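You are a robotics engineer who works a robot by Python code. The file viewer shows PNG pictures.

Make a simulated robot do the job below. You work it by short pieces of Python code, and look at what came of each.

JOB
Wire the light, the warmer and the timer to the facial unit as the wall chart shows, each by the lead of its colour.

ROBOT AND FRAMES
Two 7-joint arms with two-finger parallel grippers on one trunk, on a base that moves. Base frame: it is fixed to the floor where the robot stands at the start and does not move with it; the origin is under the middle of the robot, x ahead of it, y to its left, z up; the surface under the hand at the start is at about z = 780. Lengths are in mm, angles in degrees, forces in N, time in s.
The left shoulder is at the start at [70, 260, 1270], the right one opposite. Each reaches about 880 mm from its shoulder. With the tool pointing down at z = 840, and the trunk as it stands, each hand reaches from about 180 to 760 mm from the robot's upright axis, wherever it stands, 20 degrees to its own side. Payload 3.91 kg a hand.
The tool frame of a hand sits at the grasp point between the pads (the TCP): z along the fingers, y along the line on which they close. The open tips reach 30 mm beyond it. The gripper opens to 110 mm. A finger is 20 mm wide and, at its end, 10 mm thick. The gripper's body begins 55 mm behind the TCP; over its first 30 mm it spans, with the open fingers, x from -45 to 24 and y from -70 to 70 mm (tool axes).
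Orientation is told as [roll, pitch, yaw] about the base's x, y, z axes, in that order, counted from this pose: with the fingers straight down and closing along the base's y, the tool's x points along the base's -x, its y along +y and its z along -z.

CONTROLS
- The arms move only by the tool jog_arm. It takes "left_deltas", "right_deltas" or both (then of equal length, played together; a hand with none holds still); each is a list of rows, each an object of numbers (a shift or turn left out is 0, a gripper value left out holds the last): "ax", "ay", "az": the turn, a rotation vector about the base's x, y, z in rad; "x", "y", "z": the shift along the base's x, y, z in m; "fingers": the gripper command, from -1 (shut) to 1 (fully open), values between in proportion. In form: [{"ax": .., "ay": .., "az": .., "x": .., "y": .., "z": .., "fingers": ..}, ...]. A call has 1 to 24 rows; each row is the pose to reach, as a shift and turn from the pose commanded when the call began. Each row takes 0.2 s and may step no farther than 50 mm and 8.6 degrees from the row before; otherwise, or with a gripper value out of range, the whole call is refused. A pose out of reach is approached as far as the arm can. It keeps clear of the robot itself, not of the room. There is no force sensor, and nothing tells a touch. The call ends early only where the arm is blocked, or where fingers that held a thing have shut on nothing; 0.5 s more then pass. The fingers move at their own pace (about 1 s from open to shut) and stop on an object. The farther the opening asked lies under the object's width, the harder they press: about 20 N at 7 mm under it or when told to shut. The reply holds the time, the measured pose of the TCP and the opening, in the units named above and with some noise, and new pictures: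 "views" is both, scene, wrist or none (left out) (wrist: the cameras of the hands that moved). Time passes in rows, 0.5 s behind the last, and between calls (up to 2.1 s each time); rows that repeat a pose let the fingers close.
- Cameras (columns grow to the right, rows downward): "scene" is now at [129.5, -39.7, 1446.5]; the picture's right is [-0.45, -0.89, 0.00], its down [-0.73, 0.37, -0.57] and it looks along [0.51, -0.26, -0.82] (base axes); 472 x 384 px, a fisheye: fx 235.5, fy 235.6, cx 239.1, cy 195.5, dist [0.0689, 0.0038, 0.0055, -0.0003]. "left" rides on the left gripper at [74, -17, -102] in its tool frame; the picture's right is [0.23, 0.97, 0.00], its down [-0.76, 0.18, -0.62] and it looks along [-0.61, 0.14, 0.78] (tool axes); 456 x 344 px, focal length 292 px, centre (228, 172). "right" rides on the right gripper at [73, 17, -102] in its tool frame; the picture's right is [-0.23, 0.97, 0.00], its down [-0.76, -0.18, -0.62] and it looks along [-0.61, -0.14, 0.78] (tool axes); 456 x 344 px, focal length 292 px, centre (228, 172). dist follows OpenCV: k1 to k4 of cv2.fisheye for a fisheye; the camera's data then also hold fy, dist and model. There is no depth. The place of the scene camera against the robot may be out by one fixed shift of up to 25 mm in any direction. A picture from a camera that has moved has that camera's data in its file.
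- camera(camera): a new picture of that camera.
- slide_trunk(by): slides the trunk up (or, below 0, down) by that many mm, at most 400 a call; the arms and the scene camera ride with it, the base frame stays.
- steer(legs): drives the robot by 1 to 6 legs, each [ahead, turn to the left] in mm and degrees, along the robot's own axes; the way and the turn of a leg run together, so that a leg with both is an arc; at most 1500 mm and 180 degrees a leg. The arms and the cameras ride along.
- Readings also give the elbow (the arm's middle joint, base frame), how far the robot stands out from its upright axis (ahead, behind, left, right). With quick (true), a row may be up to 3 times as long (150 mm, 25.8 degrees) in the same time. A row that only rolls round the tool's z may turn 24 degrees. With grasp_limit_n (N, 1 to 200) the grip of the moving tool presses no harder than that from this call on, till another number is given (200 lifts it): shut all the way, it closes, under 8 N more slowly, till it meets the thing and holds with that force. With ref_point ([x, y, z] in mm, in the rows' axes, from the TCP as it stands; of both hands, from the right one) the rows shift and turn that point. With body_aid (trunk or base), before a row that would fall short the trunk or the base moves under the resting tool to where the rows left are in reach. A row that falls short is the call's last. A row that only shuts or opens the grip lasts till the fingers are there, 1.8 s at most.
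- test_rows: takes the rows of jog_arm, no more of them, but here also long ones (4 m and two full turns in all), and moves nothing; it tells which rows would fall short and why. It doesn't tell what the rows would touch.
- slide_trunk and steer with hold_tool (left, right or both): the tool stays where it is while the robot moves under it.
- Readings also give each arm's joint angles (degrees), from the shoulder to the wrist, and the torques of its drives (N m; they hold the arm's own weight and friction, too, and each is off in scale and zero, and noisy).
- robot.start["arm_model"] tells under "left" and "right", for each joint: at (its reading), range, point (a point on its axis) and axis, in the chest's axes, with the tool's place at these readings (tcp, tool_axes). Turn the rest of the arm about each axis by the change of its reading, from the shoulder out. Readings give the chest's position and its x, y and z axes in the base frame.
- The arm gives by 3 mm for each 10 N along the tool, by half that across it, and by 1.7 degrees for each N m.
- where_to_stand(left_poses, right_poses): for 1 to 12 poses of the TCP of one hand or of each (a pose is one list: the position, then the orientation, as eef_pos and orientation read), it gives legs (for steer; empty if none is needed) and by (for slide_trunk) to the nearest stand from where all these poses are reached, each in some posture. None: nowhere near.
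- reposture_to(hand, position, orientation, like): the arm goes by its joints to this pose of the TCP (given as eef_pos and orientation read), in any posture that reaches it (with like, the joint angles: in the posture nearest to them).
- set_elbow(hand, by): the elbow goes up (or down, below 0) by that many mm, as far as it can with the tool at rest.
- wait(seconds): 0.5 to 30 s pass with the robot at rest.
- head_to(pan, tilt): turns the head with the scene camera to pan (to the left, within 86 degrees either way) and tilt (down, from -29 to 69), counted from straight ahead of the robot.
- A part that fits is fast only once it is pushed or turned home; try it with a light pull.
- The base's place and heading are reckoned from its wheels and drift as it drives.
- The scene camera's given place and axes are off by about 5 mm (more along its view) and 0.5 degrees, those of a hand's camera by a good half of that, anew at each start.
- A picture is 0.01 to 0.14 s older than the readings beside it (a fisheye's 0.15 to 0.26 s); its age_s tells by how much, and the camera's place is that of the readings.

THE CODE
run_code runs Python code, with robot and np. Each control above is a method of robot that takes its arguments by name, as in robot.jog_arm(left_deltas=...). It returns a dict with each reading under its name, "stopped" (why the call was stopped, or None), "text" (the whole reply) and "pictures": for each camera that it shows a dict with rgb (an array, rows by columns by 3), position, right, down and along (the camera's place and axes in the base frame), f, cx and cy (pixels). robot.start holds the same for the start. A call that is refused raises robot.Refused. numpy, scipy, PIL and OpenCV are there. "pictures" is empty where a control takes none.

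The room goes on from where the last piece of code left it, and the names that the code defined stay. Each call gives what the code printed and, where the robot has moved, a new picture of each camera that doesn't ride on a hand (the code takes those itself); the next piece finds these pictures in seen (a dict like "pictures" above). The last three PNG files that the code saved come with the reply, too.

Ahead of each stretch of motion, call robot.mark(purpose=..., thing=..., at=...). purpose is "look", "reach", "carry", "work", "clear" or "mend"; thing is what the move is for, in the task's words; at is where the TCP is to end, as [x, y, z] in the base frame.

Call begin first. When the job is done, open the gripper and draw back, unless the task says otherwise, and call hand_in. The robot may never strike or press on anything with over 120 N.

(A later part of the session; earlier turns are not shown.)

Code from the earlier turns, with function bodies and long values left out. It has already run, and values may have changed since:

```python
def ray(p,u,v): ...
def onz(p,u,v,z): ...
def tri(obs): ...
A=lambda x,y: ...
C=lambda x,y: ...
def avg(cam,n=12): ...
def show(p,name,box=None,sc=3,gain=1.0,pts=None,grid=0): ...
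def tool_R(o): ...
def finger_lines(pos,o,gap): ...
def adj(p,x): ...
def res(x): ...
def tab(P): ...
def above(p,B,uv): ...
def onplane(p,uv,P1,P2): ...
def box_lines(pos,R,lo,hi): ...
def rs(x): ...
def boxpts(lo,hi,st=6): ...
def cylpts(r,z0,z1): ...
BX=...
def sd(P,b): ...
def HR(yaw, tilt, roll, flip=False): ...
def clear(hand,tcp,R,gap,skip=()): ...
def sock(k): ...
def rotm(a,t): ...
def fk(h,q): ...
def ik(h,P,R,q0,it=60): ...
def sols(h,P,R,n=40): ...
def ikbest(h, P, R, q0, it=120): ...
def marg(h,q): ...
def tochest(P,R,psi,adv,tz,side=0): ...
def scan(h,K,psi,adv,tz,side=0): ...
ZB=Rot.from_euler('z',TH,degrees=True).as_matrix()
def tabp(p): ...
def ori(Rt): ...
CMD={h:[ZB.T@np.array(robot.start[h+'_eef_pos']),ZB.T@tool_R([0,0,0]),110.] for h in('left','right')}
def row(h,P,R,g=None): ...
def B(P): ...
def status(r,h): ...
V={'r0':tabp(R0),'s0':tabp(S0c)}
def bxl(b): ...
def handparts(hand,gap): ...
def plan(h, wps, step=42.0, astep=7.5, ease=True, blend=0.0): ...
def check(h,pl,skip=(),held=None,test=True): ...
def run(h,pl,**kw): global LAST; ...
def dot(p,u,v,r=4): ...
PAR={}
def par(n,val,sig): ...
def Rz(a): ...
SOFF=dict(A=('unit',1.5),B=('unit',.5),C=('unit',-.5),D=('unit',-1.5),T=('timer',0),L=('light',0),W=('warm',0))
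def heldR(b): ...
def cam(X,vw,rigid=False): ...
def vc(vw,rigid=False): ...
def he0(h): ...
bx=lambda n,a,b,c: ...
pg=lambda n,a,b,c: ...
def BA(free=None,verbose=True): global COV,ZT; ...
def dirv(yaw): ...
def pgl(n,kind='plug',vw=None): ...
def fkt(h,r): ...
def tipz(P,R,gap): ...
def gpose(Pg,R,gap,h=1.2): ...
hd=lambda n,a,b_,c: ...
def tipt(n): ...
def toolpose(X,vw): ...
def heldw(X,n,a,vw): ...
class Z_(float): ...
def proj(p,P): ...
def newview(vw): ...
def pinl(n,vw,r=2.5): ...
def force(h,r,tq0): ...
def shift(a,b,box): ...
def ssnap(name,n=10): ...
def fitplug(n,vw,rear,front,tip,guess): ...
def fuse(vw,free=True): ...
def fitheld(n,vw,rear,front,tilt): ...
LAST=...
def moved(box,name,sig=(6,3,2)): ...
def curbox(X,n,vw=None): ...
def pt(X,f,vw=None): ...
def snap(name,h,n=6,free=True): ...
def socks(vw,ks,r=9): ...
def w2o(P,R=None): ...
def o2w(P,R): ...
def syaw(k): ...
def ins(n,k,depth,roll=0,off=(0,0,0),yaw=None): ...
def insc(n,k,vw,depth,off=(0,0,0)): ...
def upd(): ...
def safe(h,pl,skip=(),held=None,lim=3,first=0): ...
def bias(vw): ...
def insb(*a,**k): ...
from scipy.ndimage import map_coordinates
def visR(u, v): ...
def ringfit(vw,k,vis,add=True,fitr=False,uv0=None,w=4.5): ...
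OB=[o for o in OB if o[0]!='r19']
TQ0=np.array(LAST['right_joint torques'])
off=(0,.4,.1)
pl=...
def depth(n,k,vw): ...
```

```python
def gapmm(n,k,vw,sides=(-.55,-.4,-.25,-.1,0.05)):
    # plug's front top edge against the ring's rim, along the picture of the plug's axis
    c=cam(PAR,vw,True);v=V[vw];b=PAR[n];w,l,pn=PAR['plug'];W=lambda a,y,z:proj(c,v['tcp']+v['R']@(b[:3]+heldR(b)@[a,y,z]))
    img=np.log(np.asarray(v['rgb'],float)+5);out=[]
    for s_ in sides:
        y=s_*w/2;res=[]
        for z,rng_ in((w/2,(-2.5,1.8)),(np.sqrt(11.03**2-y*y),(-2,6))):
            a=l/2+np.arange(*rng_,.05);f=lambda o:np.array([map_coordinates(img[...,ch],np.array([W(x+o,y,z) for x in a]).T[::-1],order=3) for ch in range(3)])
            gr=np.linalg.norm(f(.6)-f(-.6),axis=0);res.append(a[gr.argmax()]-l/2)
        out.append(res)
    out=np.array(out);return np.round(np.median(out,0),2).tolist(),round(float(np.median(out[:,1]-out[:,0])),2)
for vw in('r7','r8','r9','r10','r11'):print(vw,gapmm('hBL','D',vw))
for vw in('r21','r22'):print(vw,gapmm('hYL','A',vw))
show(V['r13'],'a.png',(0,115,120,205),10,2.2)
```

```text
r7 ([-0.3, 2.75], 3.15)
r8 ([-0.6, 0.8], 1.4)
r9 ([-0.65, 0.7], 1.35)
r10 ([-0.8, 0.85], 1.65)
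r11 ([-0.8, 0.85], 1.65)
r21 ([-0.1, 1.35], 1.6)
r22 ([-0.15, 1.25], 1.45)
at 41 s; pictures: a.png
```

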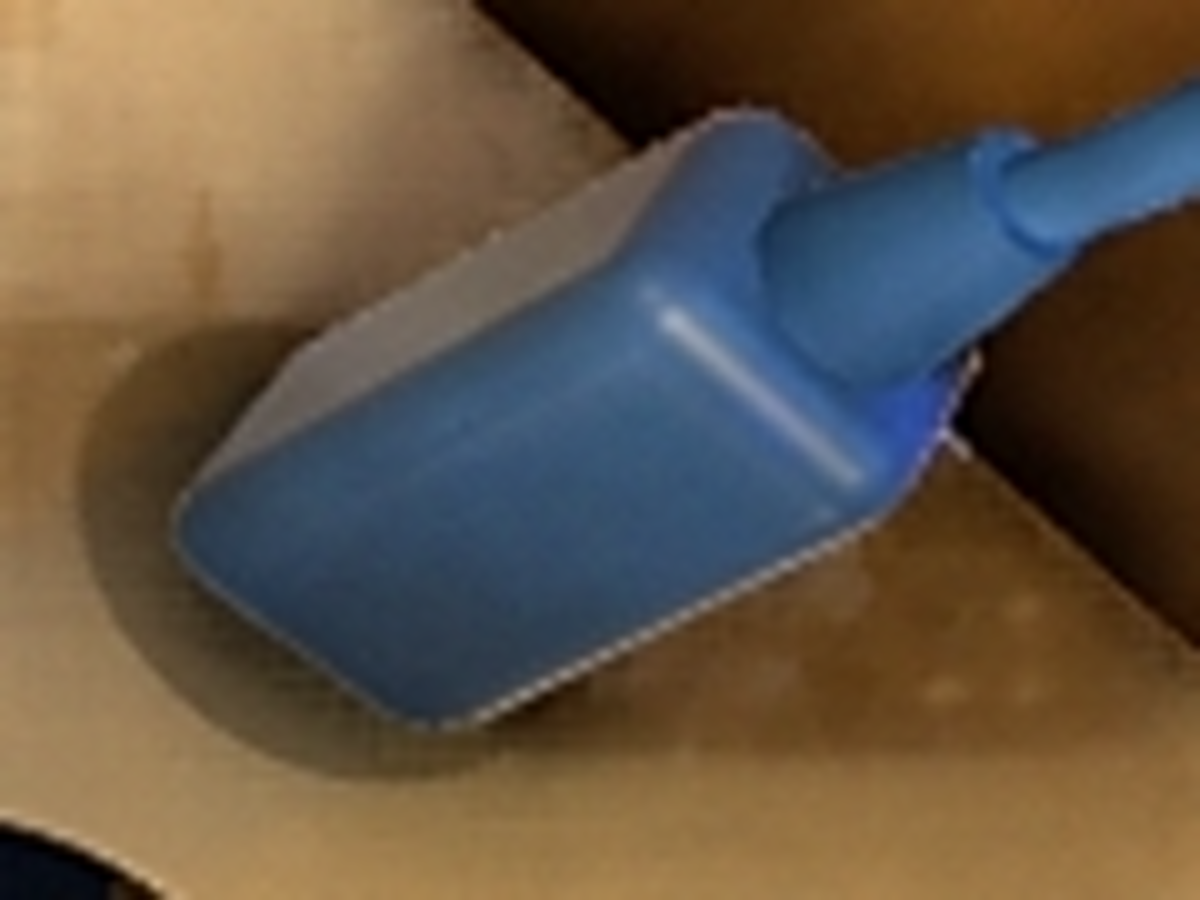

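```python
off=(0,1.2,.4)
run('right',[insc('hYL','A','r19',d,off) for d in(34,29.3)]);print(force('right',LAST,TQ0))
p=snap('r23','right',free=False);print(gapmm('hYL','A','r23'));ringfit('r23','B',visR);ringfit('r23','C',visR)
BA(verbose=['mv_u1','mv_u2','odo1','RL','timer']);upd();print(BX['unit'],BX['timer'])
b=PAR['RL'];Pr=pt(PAR,pg('RL',0,0,0))-dirv(b[2])*2
for tilt in(15,20,25,30,35,40):
    o=[]
    for yaw,roll,du,gap in((90,-10,-4,30),(90,-15,-2,26),(80,-10,-3,30),(80,-6,-12,48),(90,-8,-15,52),(90,-4,-22,66),(90,0,-28,78)):
        R=HR(yaw,tilt,roll);G=gpose(Pr+[du,0,0],R,gap);o.append(clear('right',G,R,gap,('table',))[::2])
    print(tilt,o)
    S_=pt(PAR,'C');print('   C',[(roll,min(clear('right',S_-dirv(-1.4)*s_-HR(-1.4,tilt,roll)[:,2]*27,HR(-1.4,tilt,roll),16,('unit',)) for s_ in(16,50))) for roll in(10,20,25,30,35,40)])
```

```text
t 41.3 stop None | tab [658.3 297.1 840.7] err [ 3.1 -0.9  0.5] rot err [-0.1 -0.4 -0.5] gap 14.0
 q [72.0, 7.9, -83.3, 33.9, -64.1, -17.1, 150.0] tq [23.68, -2.76, 4.91, 2.65, -0.72, 0.84, -0.05] elbow [ 511.7   50.7 1155. ] chest [2.5, -0.1, 1270.3] [4.2, 1.8, 15.2]
[-6.1 -1.7 -0.3]
r23 cam/read/cmd [array([ 0. ,  1.3, -1.6]), array([0., 0., 0.])]
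([-0.3, 1.6], 2.0)
r23 B n 72 shift [-0.7 -0.7] r 11.03 rms 0.11
r23 C n 72 shift [-0.8 -0.6] r 11.03 rms 0.11
timer [468.66, 277.04, 0.32, 108.44, 109.32, 106.17] +- [0.8 1.1 0.4 1.4 1.  1. ]
RL [441.46, 256.36, 89.89] +- [0.7 1.  1. ]
mv_u1 [3.3, -0.78, 1.58] +- [0.7 0.5 0.3]
odo1 [-0.37, -0.11, -0.1] +- [1.  2.6 0.2]
mv_u2 [2.46, 1.0, -0.97] +- [0.6 0.5 0.3]
rms {'r1': 0.5, 'r2': 0.5, 's0': 0.4, 's1': 0.5, 'r0': 0.6, 'r3': 0.6, 'r4': 0.6, 'r5': 0.3, 'r6': 0.2, 'r7': 0.3, 'r15': 0.6, 'r16': 0.6, 'r11': 0.3, 'r12': 0.3, 'r17': 0.2, 'r18': 0.3, 'r19': 0.3, 'r20': 0.4, 'r21': 0.2, 'r22': 0.4, 'r23': 0.1}
(np.float64(679.3679016762715), np.float64(211.24583018460237), np.float64(-1.3236577552836564), np.float64(256.43968002988447), np.float64(136.91584283631076), np.float64(781.1161504065346), np.float64(889.9169873937191)) (np.float64(468.65618722750236), np.float64(277.03683061281447), np.float64(0.3240792570474391), np.float64(108.44383684913988), np.float64(109.31995585684919), np.float64(781.1161504065346), np.float64(888.2876665107485))
15 [(-5.5, 'rail'), (0.5, 'rail'), (-4.3, 'rail'), (-2.7, 'rail'), (2.3, 'rail'), (3.2, 'rail'), (-1.5, 'body')]
   C [(10, (11.2, 'timer', 'rail')), (20, (10.3, 'unit', 'motor')), (25, (6.0, 'unit', 'motor')), (30, (1.7, 'unit', 'motor')), (35, (-4.2, 'unit', 'motor')), (40, (-4.3, 'unit', 'motor'))]
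20 [(-5.3, 'rail'), (0.6, 'rail'), (-3.0, 'rail'), (-1.3, 'rail'), (2.4, 'rail'), (3.2, 'rail'), (-0.8, 'body')]
   C [(10, (4.7, 'timer', 'rail')), (20, (13.7, 'unit', 'motor')), (25, (9.3, 'unit', 'motor')), (30, (5.1, 'unit', 'motor')), (35, (4.2, 'unit', 'motor')), (40, (4.2, 'unit', 'motor'))]
25 [(-5.2, 'rail'), (0.9, 'rail'), (-2.2, 'rail'), (0.2, 'rail'), (2.4, 'rail'), (3.2, 'rail'), (-0.2, 'body')]
   C [(10, (0.0, 'timer', 'rail')), (20, (13.9, 'timer', 'rail')), (25, (15.7, 'unit', 'motor')), (30, (13.4, 'unit', 'motor')), (35, (12.9, 'unit', 'motor')), (40, (12.9, 'unit', 'motor'))]
30 [(-4.0, 'rail'), (1.7, 'rail'), (-0.8, 'rail'), (1.5, 'rail'), (3.0, 'rail'), (3.5, 'rail'), (0.5, 'fing')]
   C [(10, (-1.6, 'timer', 'rail')), (20, (10.7, 'timer', 'rail')), (25, (17.4, 'timer', 'rail')), (30, (21.3, 'table', 'fing')), (35, (20.5, 'table', 'fing')), (40, (19.9, 'table', 'fing'))]
35 [(-0.1, 'rail'), (2.2, 'rail'), (5.6, 'rail'), (6.5, 'fing'), (3.2, 'rail'), (3.6, 'rail'), (0.5, 'fing')]
   C [(10, (-2.8, 'timer', 'rail')), (20, (8.6, 'timer', 'rail')), (25, (14.6, 'timer', 'rail')), (30, (20.8, 'timer', 'rail')), (35, (20.1, 'table', 'fing')), (40, (19.5, 'table', 'fing'))]
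40 [(5.7, 'fing'), (7.7, 'fing'), (8.1, 'fing'), (7.0, 'fing'), (5.2, 'fing'), (3.6, 'fing'), (2.4, 'fing')]
   C [(10, (-3.9, 'timer', 'rail')), (20, (6.4, 'timer', 'rail')), (25, (11.9, 'timer', 'rail')), (30, (17.7, 'timer', 'rail')), (35, (19.7, 'table', 'fing')), (40, (19.1, 'table', 'fing'))]
at 41 s; pictures: scene
```

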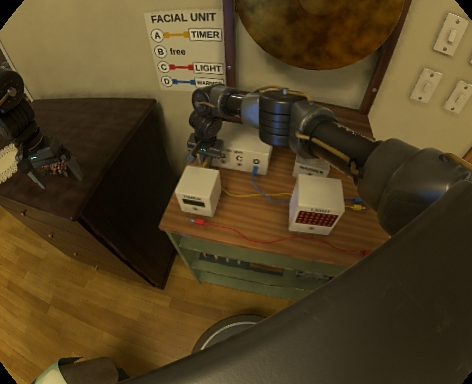

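```python
for tilt,roll in((25,25),(30,30),(35,30),(38,30),(38,38),(42,35)):
    KR=[('RL',(438,254,788),(83,tilt,-10)),('RLs',(428,250,788),(80,tilt,-3)),('mid',(470,170,830),(60,tilt,10)),('mid2',(570,175,830),(25,tilt,roll)),('Cpre',(612,197,816),(-1,tilt,roll)),('C',(668,181,816),(-1,tilt,roll))]
    print(tilt,roll,end=' ');scan('right',KR,39,0,1270)
for tilt in(35,38,42):
    for yaw,roll,du,dv,gap in((84,-11,-2,0,27),(82,-11,-2,0,27),(78,-6,-8,-2,21),(74,-2,-14,-3,21),(80,-2,-14,-3,21)):
        R=HR(yaw,tilt,roll);G=gpose(Pr+[du,dv,0],R,gap);print(tilt,yaw,roll,clear('right',G,R,gap,('table',)),clear('right',G,R,gap,('table','timer')),R.T@(Pr+[du,dv,0]-G))
```

```text
25 25 right 39 0 1270 RL:34(j5) RLs:38(j5) mid:27(j4) mid2:32(j7) Cpre:31(j5) C:30(j7)
30 30 right 39 0 1270 RL:39(j4) RLs:38(j4) mid:25(j4) mid2:35(j4) Cpre:39(j7) C:35(j7)
35 30 right 39 0 1270 RL:37(j4) RLs:36(j4) mid:24(j4) mid2:34(j4) Cpre:43(j4) C:41(j7)
38 30 right 39 0 1270 RL:37(j4) RLs:36(j4) mid:23(j4) mid2:33(j4) Cpre:43(j4) C:43(j7)
38 38 right 39 0 1270 RL:37(j4) RLs:36(j4) mid:23(j4) mid2:34(j4) Cpre:42(j4) C:42(j7)
42 35 right 39 0 1270 RL:36(j4) RLs:35(j4) mid:23(j4) mid2:33(j4) Cpre:43(j4) C:43(j7)
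35 84 -11 (3.3, 'timer', 'rail') (3.3, 'timer', 'rail') [ 0.  -0.  34.1]
35 82 -11 (4.4, 'timer', 'rail') (4.4, 'timer', 'rail') [ 0.  -0.  34.1]
35 78 -6 (8.7, 'timer', 'rail') (8.7, 'timer', 'rail') [-0.   0.  31.5]
35 74 -2 (13.1, 'timer', 'rail') (13.1, 'timer', 'rail') [-0.  -0.  29.9]
35 80 -2 (8.6, 'timer', 'rail') (8.6, 'timer', 'rail') [-0.   0.  29.9]
38 84 -11 (8.0, 'timer', 'fing') (8.3, 'timer', 'rail') [ 0.  -0.  34.8]
38 82 -11 (8.6, 'timer', 'fing') (9.3, 'timer', 'rail') [ 0.   0.  34.8]
38 78 -6 (13.3, 'timer', 'rail') (13.3, 'timer', 'rail') [-0.  0. 32.]
38 74 -2 (17.7, 'timer', 'rail') (17.7, 'timer', 'rail') [-0.  -0.  30.4]
38 80 -2 (13.1, 'timer', 'rail') (13.1, 'timer', 'rail') [-0.  -0.  30.4]
42 84 -11 (8.0, 'timer', 'fing') (14.8, 'timer', 'rail') [-0.   0.  35.7]
42 82 -11 (8.6, 'timer', 'fing') (15.8, 'timer', 'rail') [ 0.  -0.  35.7]
42 78 -6 (16.0, 'timer', 'fing') (19.6, 'timer', 'rail') [ 0.   0.  32.8]
42 74 -2 (20.9, 'timer', 'fing') (23.9, 'timer', 'rail') [-0.   0.  31.1]
42 80 -2 (19.1, 'timer', 'rail') (19.1, 'timer', 'rail') [-0.   0.  31.1]
at 41 s; pictures: none, as the robot has not moved
```

```python
Pn,Rn,_=insc('hYL','A','r19',35,(0,1,.3))
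Pr=pt(PAR,pg('RL',0,0,0))+dirv(90)*1
Rr=HR(83,37,-11);Gr=gpose(Pr+[-2,0,0],Rr,27)
pl0=[(Pn,Rn,0.),(Pn,Rn,26.)]
sv=CMD['right'];CMD['right']=[Pn,Rn,26.]
pl1=plan('right',[(Pn+[-10,-3,28],Rn,None),(np.array([615,270,930.]),HR(12,14,8),None),(np.array([500,205,925.]),HR(52,27,0),None),(*w2o(Gr-Rr[:,2]*42+[0,0,4],Rr),28)],blend=1);CMD['right']=sv
if safe('right',pl0+pl1,skip=('unit',),first=2,lim=8):
    robot.mark(purpose='clear',thing='plug of the yellow lead in socket A',at=B(pl1[1][0]))
    run('right',pl0+pl1[:2])
    robot.mark(purpose='reach',thing='plug of the red lead',at=B(Gr))
    run('right',pl1[2:]);p=snap('r24','right')
    show(vc('r24'),'a.png',None,2.8,1.3,pts=pgl('RL')+bxl(BX['timer']),grid=20);show(p,'b.png',(170,20,290,160),8,1.3,grid=10)
    c=ssnap('s4');show(c,'c.png',(160,110,410,280),5,1.3,grid=10)
```

```text
rows 16 min clear [((-6.3, 'timer', 'fing'), 11), ((-4.3, 'timer', 'fing'), 13), ((-1.3, 'timer', 'fing'), 12)]
every row is in reach
at 41 s; pictures: scene
```

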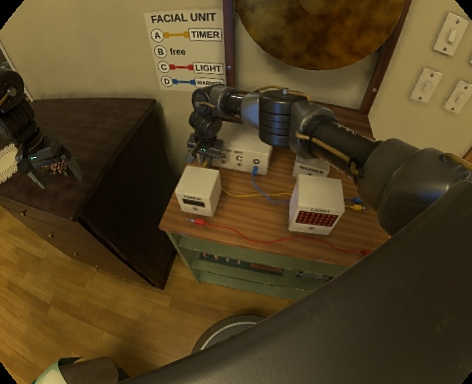

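```python
sv=CMD['right'];CMD['right']=[Pn,Rn,26.]
pl1=plan('right',[(Pn+[-10,-3,28],Rn,None),(np.array([618,255,925.]),HR(10,14,8),None),(np.array([520,185,915.]),HR(42,25,2),None),(np.array([455,185,880.]),HR(65,32,-5),None),(*w2o(Gr-Rr[:,2]*42+[0,0,4],Rr),28)],blend=1);CMD['right']=sv
if safe('right',pl0+pl1,skip=('unit',),first=2,lim=8):
    robot.mark(purpose='clear',thing='plug of the yellow lead in socket A',at=B(pl1[1][0]))
    run('right',pl0+pl1[:2])
    robot.mark(purpose='reach',thing='plug of the red lead',at=B(Gr))
    run('right',pl1[2:]);p=snap('r24','right')
    show(vc('r24'),'a.png',None,2.8,1.3,pts=pgl('RL')+bxl(BX['timer']),grid=20);show(p,'b.png',(170,20,290,160),8,1.3,grid=10)
    c=ssnap('s4');show(c,'c.png',(160,110,410,280),5,1.3,grid=10)
```

```text
rows 17 min clear [((1.0, 'timer', 'fing'), 7), ((2.3, 'timer', 'fing'), 8), ((3.4, 'timer', 'fing'), 6)]
every row is in reach
at 41 s; pictures: scene
```

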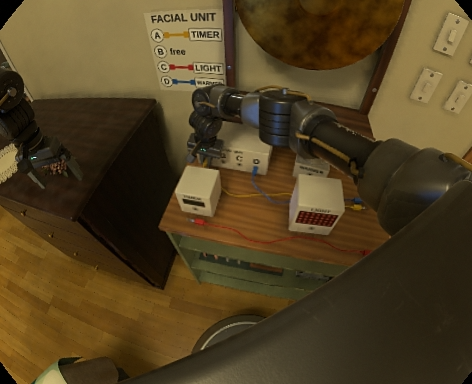

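```python
sv=CMD['right'];CMD['right']=[Pn,Rn,26.]
pl1=plan('right',[(Pn+[-10,-3,28],Rn,None),(np.array([622,235,900.]),HR(8,14,10),None),(np.array([570,165,900.]),HR(28,22,10),None),(np.array([460,165,880.]),HR(62,32,-3),None),(*w2o(Gr-Rr[:,2]*42+[0,0,4],Rr),28)],blend=1);CMD['right']=sv
if safe('right',pl0+pl1,skip=('unit',),first=2,lim=8):
    robot.mark(purpose='clear',thing='plug of the yellow lead in socket A',at=B(pl1[1][0]))
    run('right',pl0+pl1[:2])
    robot.mark(purpose='reach',thing='plug of the red lead',at=B(Gr))
    run('right',pl1[2:]);p=snap('r24','right')
    show(vc('r24'),'a.png',None,2.8,1.3,pts=pgl('RL')+bxl(BX['timer']),grid=20);show(p,'b.png',(170,20,290,160),8,1.3,grid=10)
    c=ssnap('s4');show(c,'c.png',(160,110,410,280),5,1.3,grid=10)
```

```text
rows 17 min clear [((9.3, 'timer', 'fing'), 6), ((11.1, 'timer', 'fing'), 15), ((14.3, 'timer', 'fing'), 5)]
every row is in reach
t 42.8 stop None | tab [638.2 271.1 881.4] err [-0.9  1.7  1.3] rot err [-0.2  0.  -0.4] gap 26.0
 q [72.1, 18.2, -78.8, 59.3, -72.6, -25.0, 160.9] tq [26.02, 0.33, 6.4, 1.43, 0.37, -0.07, -0.13] elbow [ 548.5   -7.  1162.2] chest [-0.0, 0.7, 1269.7] [3.9, 1.7, 15.2]
t 45.7 stop None | tab [422.7 213.8 852.1] err [ 0.4 -0.1 -0.4] rot err [-0.1  0.1 -0.1] gap 26.0
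 q [55.5, 33.9, -91.6, 117.9, -38.2, -58.8, 89.8] tq [16.26, 2.16, 6.74, 3.88, 1.01, -0.12, -0.12] elbow [ 547.4 -132.  1084.2] chest [-0.0, 0.2, 1269.5] [3.9, 1.7, 15.2]
r24 cam/read/cmd [array([0.6, 1.6, 0.3]), array([0.3, 0. , 0.5]), array([0., 0., 0.])]
at 46 s; pictures: scene, a.png, b.png, c.png
```

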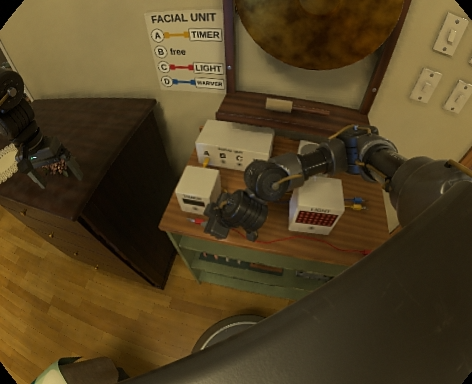

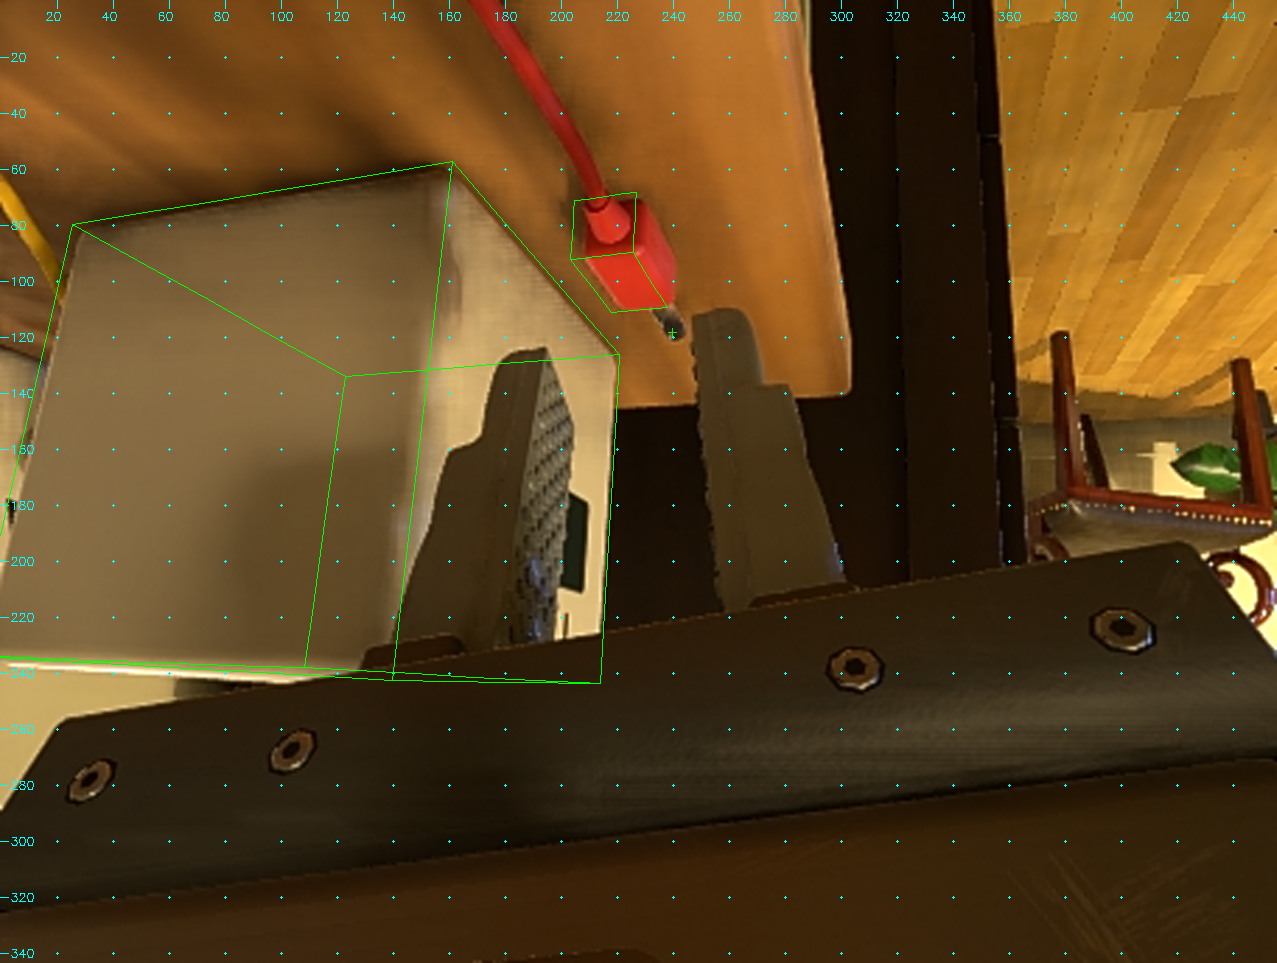

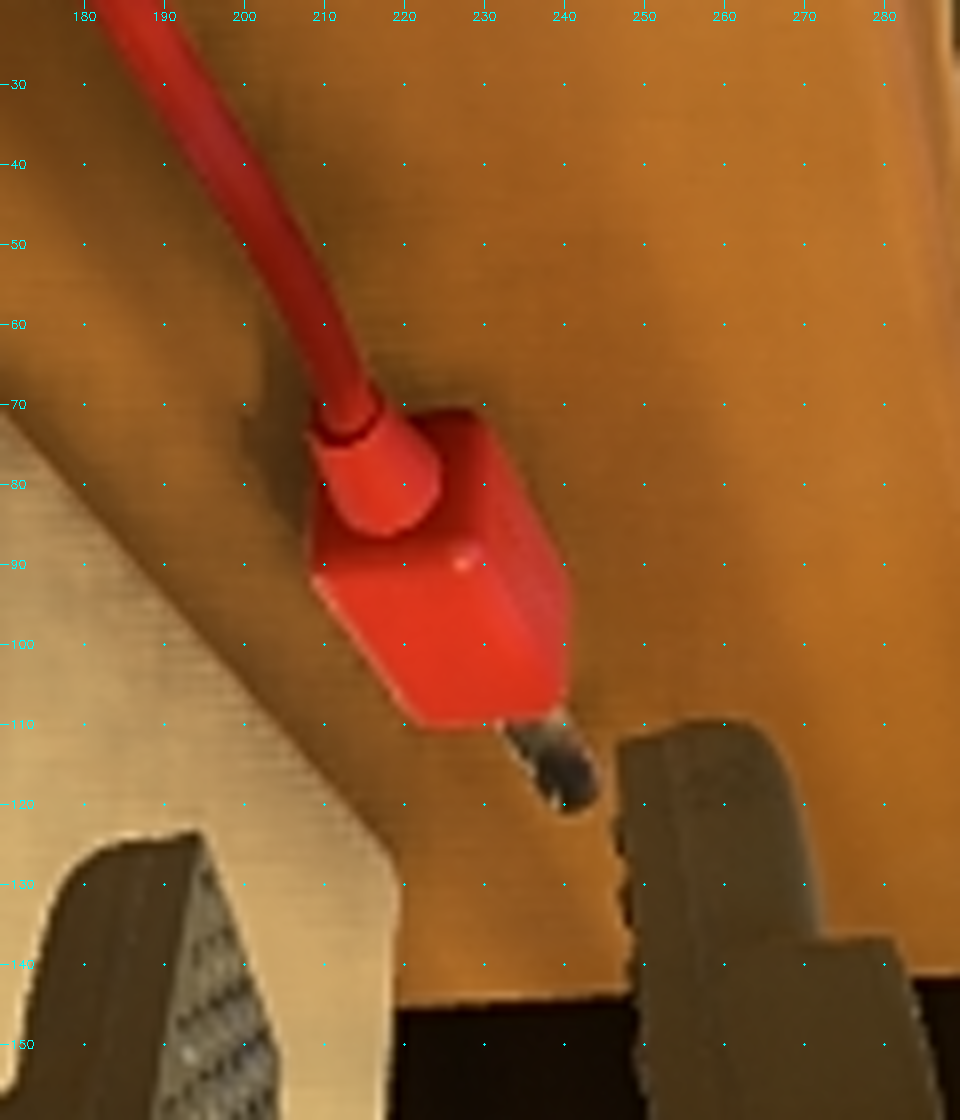

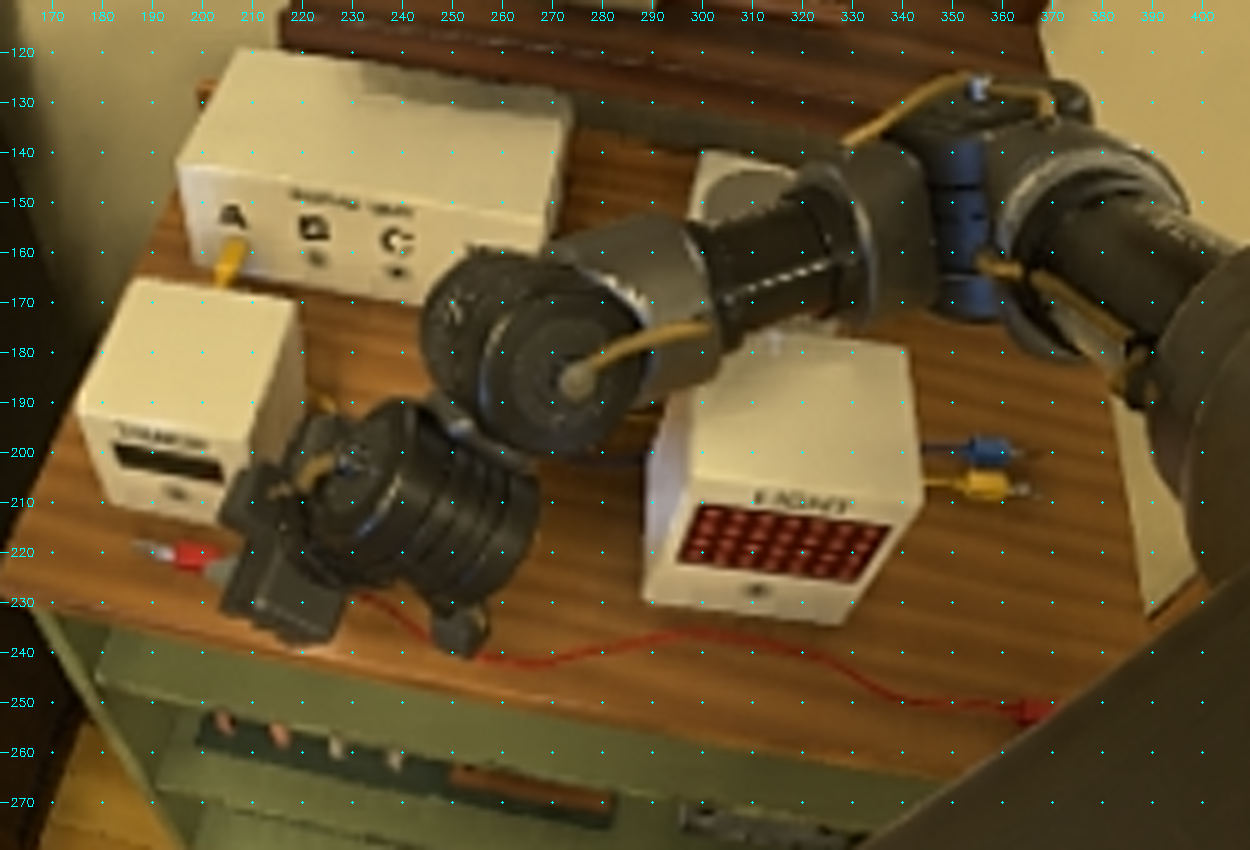

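```python
def armclear(h,pl):
    q=np.array(LAST[h+'_joint angles']);Cx=ZB.T@np.array(LAST['chest axes']).T;c0=ZB.T@np.array(LAST['chest position']);best=(999,'',0)
    for i,(P,R,g) in enumerate(pl):
        q2=ik(h,Cx.T@(P-c0),Cx.T@R,q,100)
        if q2 is None:continue
        q=q2;pts=fk(h,q)[2]@Cx.T+c0
        S_=np.array([pts[3]+(pts[4]-pts[3])*t for t in np.linspace(0,1,12)]+[pts[1]+(pts[3]-pts[1])*t for t in np.linspace(0,1,12)])
        for n,b in BX.items():
            d=float(sd(S_,b).min()-55)
            if d<best[0]:best=(round(d),n,i)
    return best,q.round()
OB+=[('r24',pg('RL',-1,0,1),218.7,89.7,.6),('r24',pg('RL',1,0,1),230,110,.6),('r24',pg('RL',2,0,0),240.8,118.3,.6)]
BA(verbose=['RL','odo1','zt'])
b=PAR['RL'];Pr=pt(PAR,pg('RL',0,0,0))+dirv(b[2])*1
R1=HR(83,37,-10);G1=gpose(Pr+[-1.5,0,0],R1,26,1.2)
R2=HR(79,37,-1);G2=gpose(Pr+[-13,-1,0],R2,18,.6)
pl=plan('right',[(*w2o(G1,R1),26)],step=20,ease=False)+[(*w2o((G1+G2)/2+[0,0,.3],HR(81,37,-5.5)),20),(*w2o(G2,R2),20),(*w2o(G2,R2),0)]
print(armclear('right',pl))
if safe('right',pl,skip=('table',),lim=5):
    run('right',pl);p=snap('r25','right');show(p,'a.png',None,2.8,1.3,grid=20);show(p,'b.png',(180,80,270,200),9,1.3,grid=10)
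```

```text
zt [780.87] +- [0.8]
RL [440.6, 256.95, 88.55] +- [0.6 0.9 0.6]
odo1 [0.32, 0.05, -0.1] +- [0.9 2.2 0.2]
rms {'r1': 0.6, 'r2': 0.5, 's0': 0.4, 's1': 0.5, 'r0': 0.6, 'r3': 0.6, 'r4': 0.6, 'r5': 0.3, 'r6': 0.2, 'r7': 0.3, 'r15': 0.6, 'r16': 0.6, 'r11': 0.2, 'r12': 0.4, 'r17': 0.1, 'r18': 0.3, 'r19': 0.3, 'r20': 0.5, 'r21': 0.2, 'r22': 0.4, 'r23': 0.1, 'r24': 0.6}
((43, 'light', 5), array([ 51.,  32., -90., 107., -30., -48.,  87.]))
rows 6 min clear [((3.7, 'timer', 'rail'), 2), ((5.1, 'timer', 'rail'), 3), ((6.5, 'timer', 'rail'), 4)]
every row is in reach
at 46 s; pictures: scene
```

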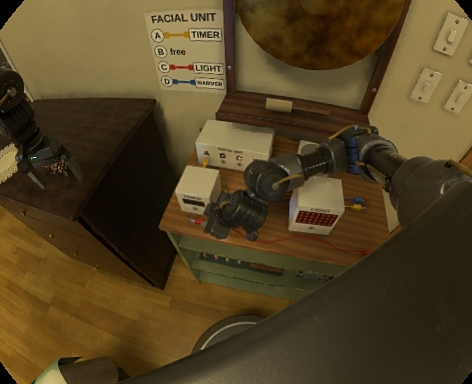

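```python
R1=HR(81,39,-10);G1=gpose(Pr+[-1.5,0,0],R1,26,1.2)
R2=HR(77,37,-1);G2=gpose(Pr+[-14,-1,0],R2,18,.6)
pl=plan('right',[(*w2o(G1,R1),26)],step=20,ease=False)+[(*w2o((G1+G2)/2+[0,0,.3],HR(79,38,-5.5)),20),(*w2o(G2,R2),20),(*w2o(G2,R2),0)]
if safe('right',pl,skip=('table',),lim=5):
    run('right',pl);p=snap('r25','right');show(p,'a.png',None,2.8,1.3,grid=20);show(p,'b.png',(180,80,270,200),9,1.3,grid=10)
```

```text
rows 6 min clear [((8.0, 'timer', 'rail'), 2), ((8.0, 'timer', 'rail'), 3), ((8.1, 'timer', 'rail'), 4)]
every row is in reach
t 47.6 stop None | tab [421.4 241.  811.1] err [-0.1  0.4 -0.3] rot err [-0.  -0.   0.3] gap 14.0
 q [51.0, 31.4, -89.8, 107.7, -30.1, -50.0, 88.6] tq [17.15, 2.1, 6.87, 3.96, 1.12, -0.08, -0.13] elbow [ 529.9 -125.4 1057.2] chest [0.5, 0.5, 1269.4] [3.9, 1.7, 15.2]
r25 cam/read/cmd [array([0.2, 0.6, 0. ]), array([0.5, 0.2, 0.2]), array([0., 0., 0.])]
at 48 s; pictures: scene, a.png, b.png
```

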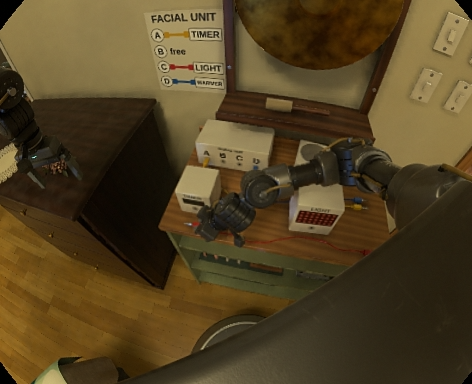

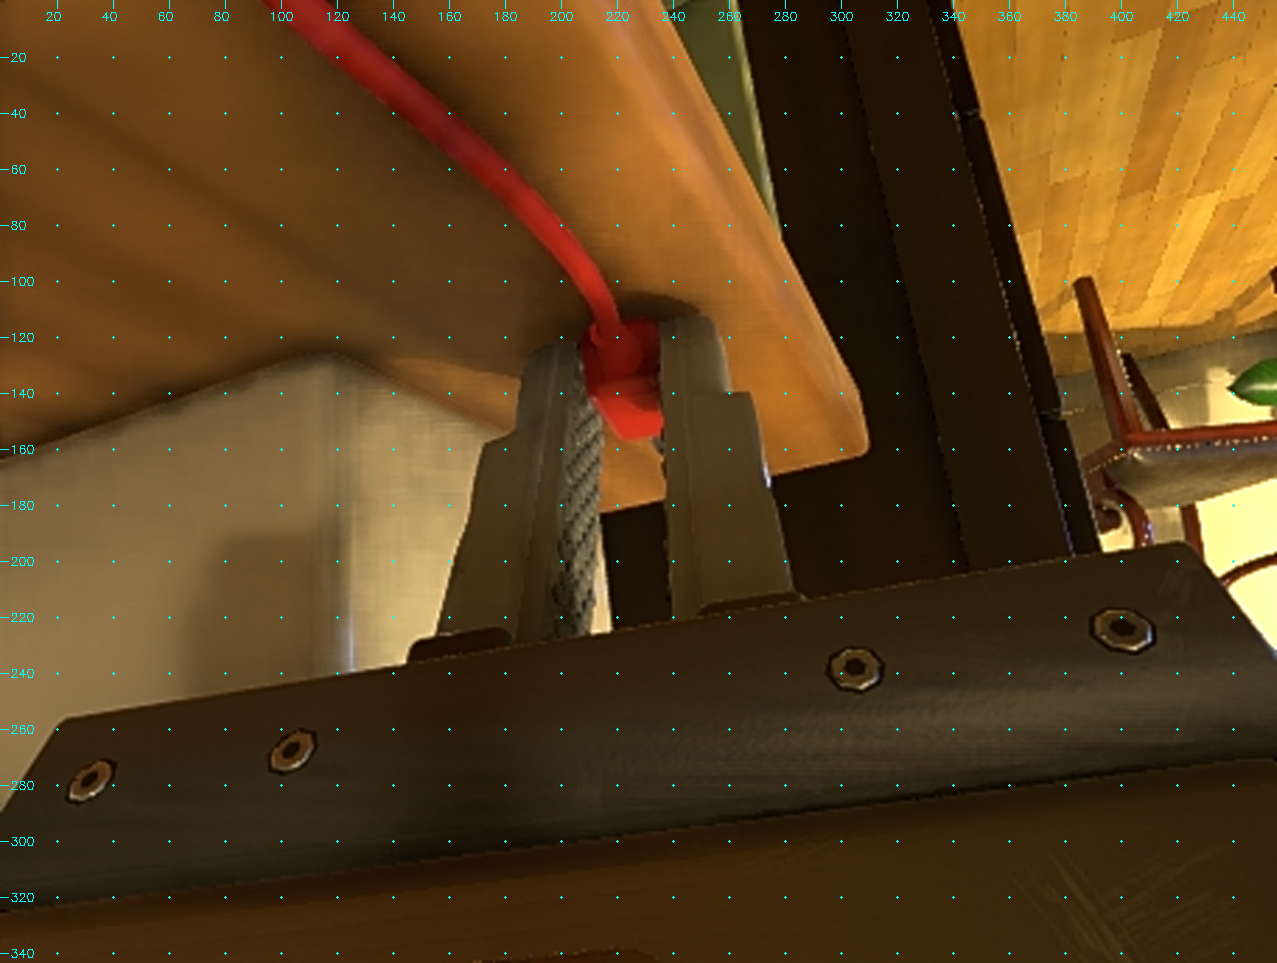

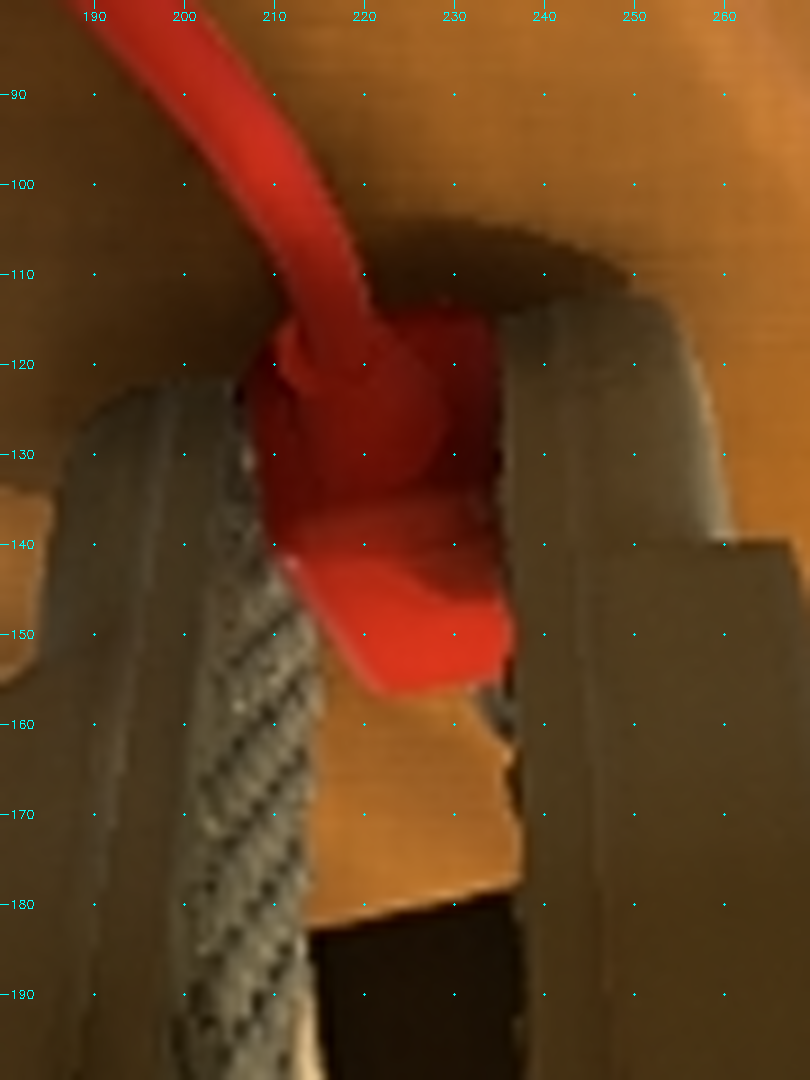

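```python
fitheld('hRL','r25',(222.5,136),(231.3,155.3),37);BA(verbose=['hRL'])
show(vc('r25',True),'c.png',(190,90,260,200),10,1.5,pts=pgl('hRL','held','r25')+pinl('hRL','r25'))
def hp(n,Pc,R):return w2o(np.array(Pc,float)-R@PAR[n][:3],R)+(None,)
P1,R1=ins('hRL','C',-16,32,(0,12,5))
pl=plan('right',[hp('hRL',(424,232,808),HR(75,37,0)),hp('hRL',(445,165,822),HR(58,37,6)),hp('hRL',(540,165,826),HR(24,37,22)),(P1,R1,None)],blend=1)
print(armclear('right',pl),[clear('right',*o2w(*ins('hRL','C',d,32)),16,('unit',)) for d in(0,31)])
robot.mark(purpose='carry',thing='plug of the red lead to socket C',at=B(ins('hRL','C',0,32)[0]))
if safe('right',pl,held=16,lim=7) and armclear('right',pl)[0][0]>15:
    run('right',pl);p=snap('r26','right')
    show(vc('r26'),'a.png',None,2.8,1.3,pts=[pt(PAR,k) for k in 'ABCDW'],grid=20);show(p,'b.png',(180,80,270,200),9,1.3,grid=10)
```

```text
hRL [0.13, 0.34, 28.56, 36.63, -0.28, -0.47] +- [1.1 0.2 1.5 0.3 0.5 1. ]
rms {'r1': 0.6, 'r2': 0.5, 's0': 0.4, 's1': 0.5, 'r0': 0.6, 'r3': 0.6, 'r4': 0.6, 'r5': 0.3, 'r6': 0.2, 'r7': 0.3, 'r15': 0.6, 'r16': 0.6, 'r11': 0.2, 'r12': 0.4, 'r17': 0.1, 'r18': 0.3, 'r19': 0.3, 'r20': 0.5, 'r21': 0.2, 'r22': 0.4, 'r23': 0.1, 'r24': 0.6, 'r25': 0.9}
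((14, 'light', 12), array([ 41.,  40., -74., 103.,  -8., -66., 135.])) [(21.6, 'table', 'fing'), (21.6, 'table', 'fing')]
rows 13 min clear [((13.2, 'table', 'fing'), 0), ((13.2, 'timer', 'rail'), 12), ((19.1, 'timer', 'rail'), 11)]
every row is in reach
at 48 s; pictures: scene, c.png
```

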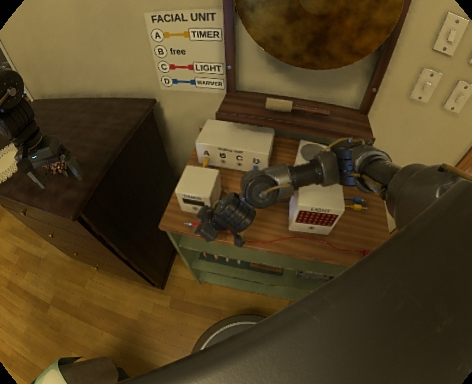

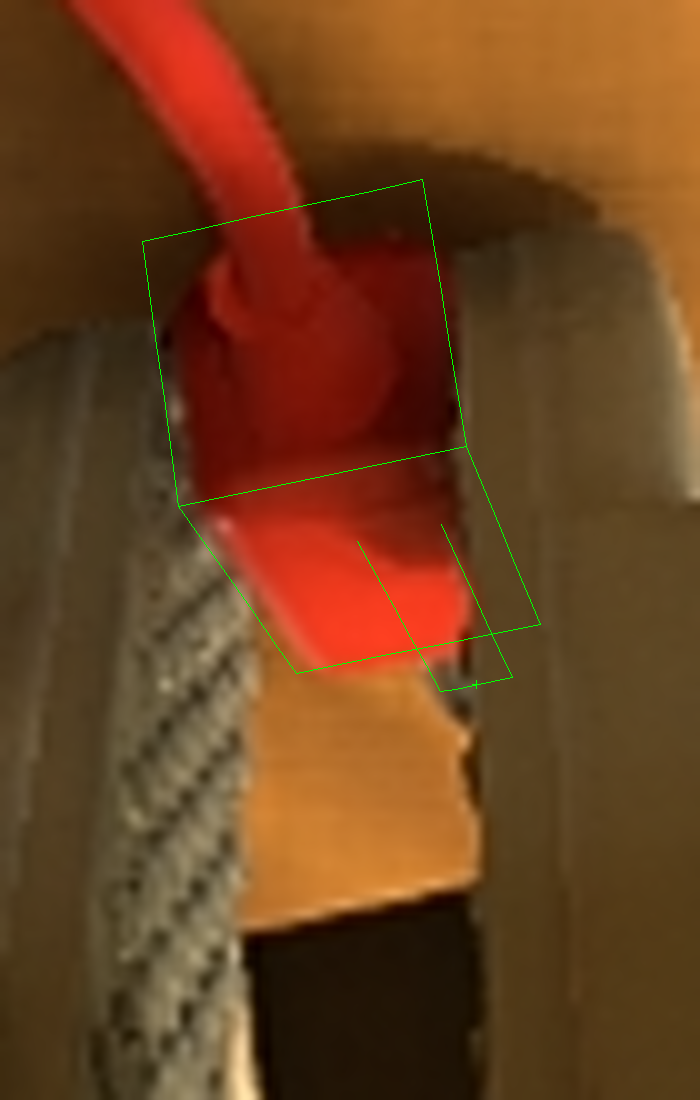

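```python
OB=[(o[0],o[1],o[2],o[3],1.5) if (o[0]=='r25' and o[1][0]=='held') else o for o in OB]+[('r25',hd('hRL',2,0,0),238.3,159,.6)]
BA(['hRL'])
for roll in(24,27,30):
    P1,R1=ins('hRL','C',-14,roll,(0,6,9))
    pl=plan('right',[hp('hRL',(424,232,808),HR(75,37,0)),hp('hRL',(445,165,822),HR(58,37,6)),hp('hRL',(540,165,830),HR(24,37,20)),(P1,R1,None)],blend=1)
    ex=[ins('hRL','C',d,roll)+(0,) for d in(-4,15,31)]
    print(roll,armclear('right',pl)[0],armclear('right',pl+ex)[0],[clear('right',*o2w(*x[:2]),16,('unit',)) for x in pl[-1:]+ex])
```

```text
hRL [-1.18, 0.2, 29.52, 36.61, 0.21, -0.1] +- [0.9 0.2 0.7 0.3 0.4 1. ]
rms {'r1': 0.6, 'r2': 0.5, 's0': 0.4, 's1': 0.5, 'r0': 0.6, 'r3': 0.6, 'r4': 0.6, 'r5': 0.3, 'r6': 0.2, 'r7': 0.3, 'r15': 0.6, 'r16': 0.6, 'r11': 0.2, 'r12': 0.4, 'r17': 0.1, 'r18': 0.3, 'r19': 0.3, 'r20': 0.5, 'r21': 0.2, 'r22': 0.4, 'r23': 0.1, 'r24': 0.6, 'r25': 0.7}
24 (45, 'light', 6) (42, 'light', 13) [(10.3, 'timer', 'rail'), (13.6, 'timer', 'rail'), (14.2, 'timer', 'rail'), (21.8, 'timer', 'rail')]
27 (39, 'light', 12) (32, 'light', 13) [(13.9, 'timer', 'rail'), (17.3, 'timer', 'rail'), (17.9, 'timer', 'rail'), (22.7, 'table', 'fing')]
30 (29, 'light', 12) (21, 'light', 13) [(17.6, 'timer', 'rail'), (21.0, 'timer', 'rail'), (21.6, 'timer', 'rail'), (22.1, 'table', 'fing')]
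at 48 s; pictures: none, as the robot has not moved
```

```python
P1,R1=ins('hRL','C',-14,27,(0,8,-7))
pl=plan('right',[hp('hRL',(424,232,808),HR(75,37,0)),hp('hRL',(445,165,822),HR(58,37,6)),hp('hRL',(540,165,826),HR(24,37,20)),(P1,R1,None)],blend=1)
print(armclear('right',pl))
if safe('right',pl,held=16,lim=7) and armclear('right',pl)[0][0]>15:
    run('right',pl);p=snap('r26','right')
    show(vc('r26'),'a.png',None,2.8,1.3,pts=[pt(PAR,k) for k in 'ABCDW'],grid=20);show(p,'b.png',(180,80,270,200),9,1.3,grid=10)
```

```text
((23, 'light', 12), array([ 42.,  38., -72., 100., -21., -68., 141.]))
rows 13 min clear [((9.0, 'timer', 'rail'), 12), ((12.8, 'table', 'fing'), 0), ((15.5, 'timer', 'rail'), 11)]
every row is in reach
t 50.7 stop None | tab [600.  180.3 828.4] err [-1.4 -1.2 -1. ] rot err [-0.3  0.1  0. ] gap 14.0
 q [42.0, 37.7, -71.8, 100.3, -21.6, -68.3, 141.7] tq [17.93, 4.59, 6.92, 4.21, 1.15, -0.22, -0.11] elbow [ 520.4 -183.2 1039. ] chest [0.3, 0.4, 1270.1] [3.9, 1.7, 15.2]
r26 cam/read/cmd [array([ 0.3, -1.6, -0.1]), array([-1.3, -1. , -0.2]), array([0., 0., 0.])]
at 51 s; pictures: scene, a.png, b.png
```

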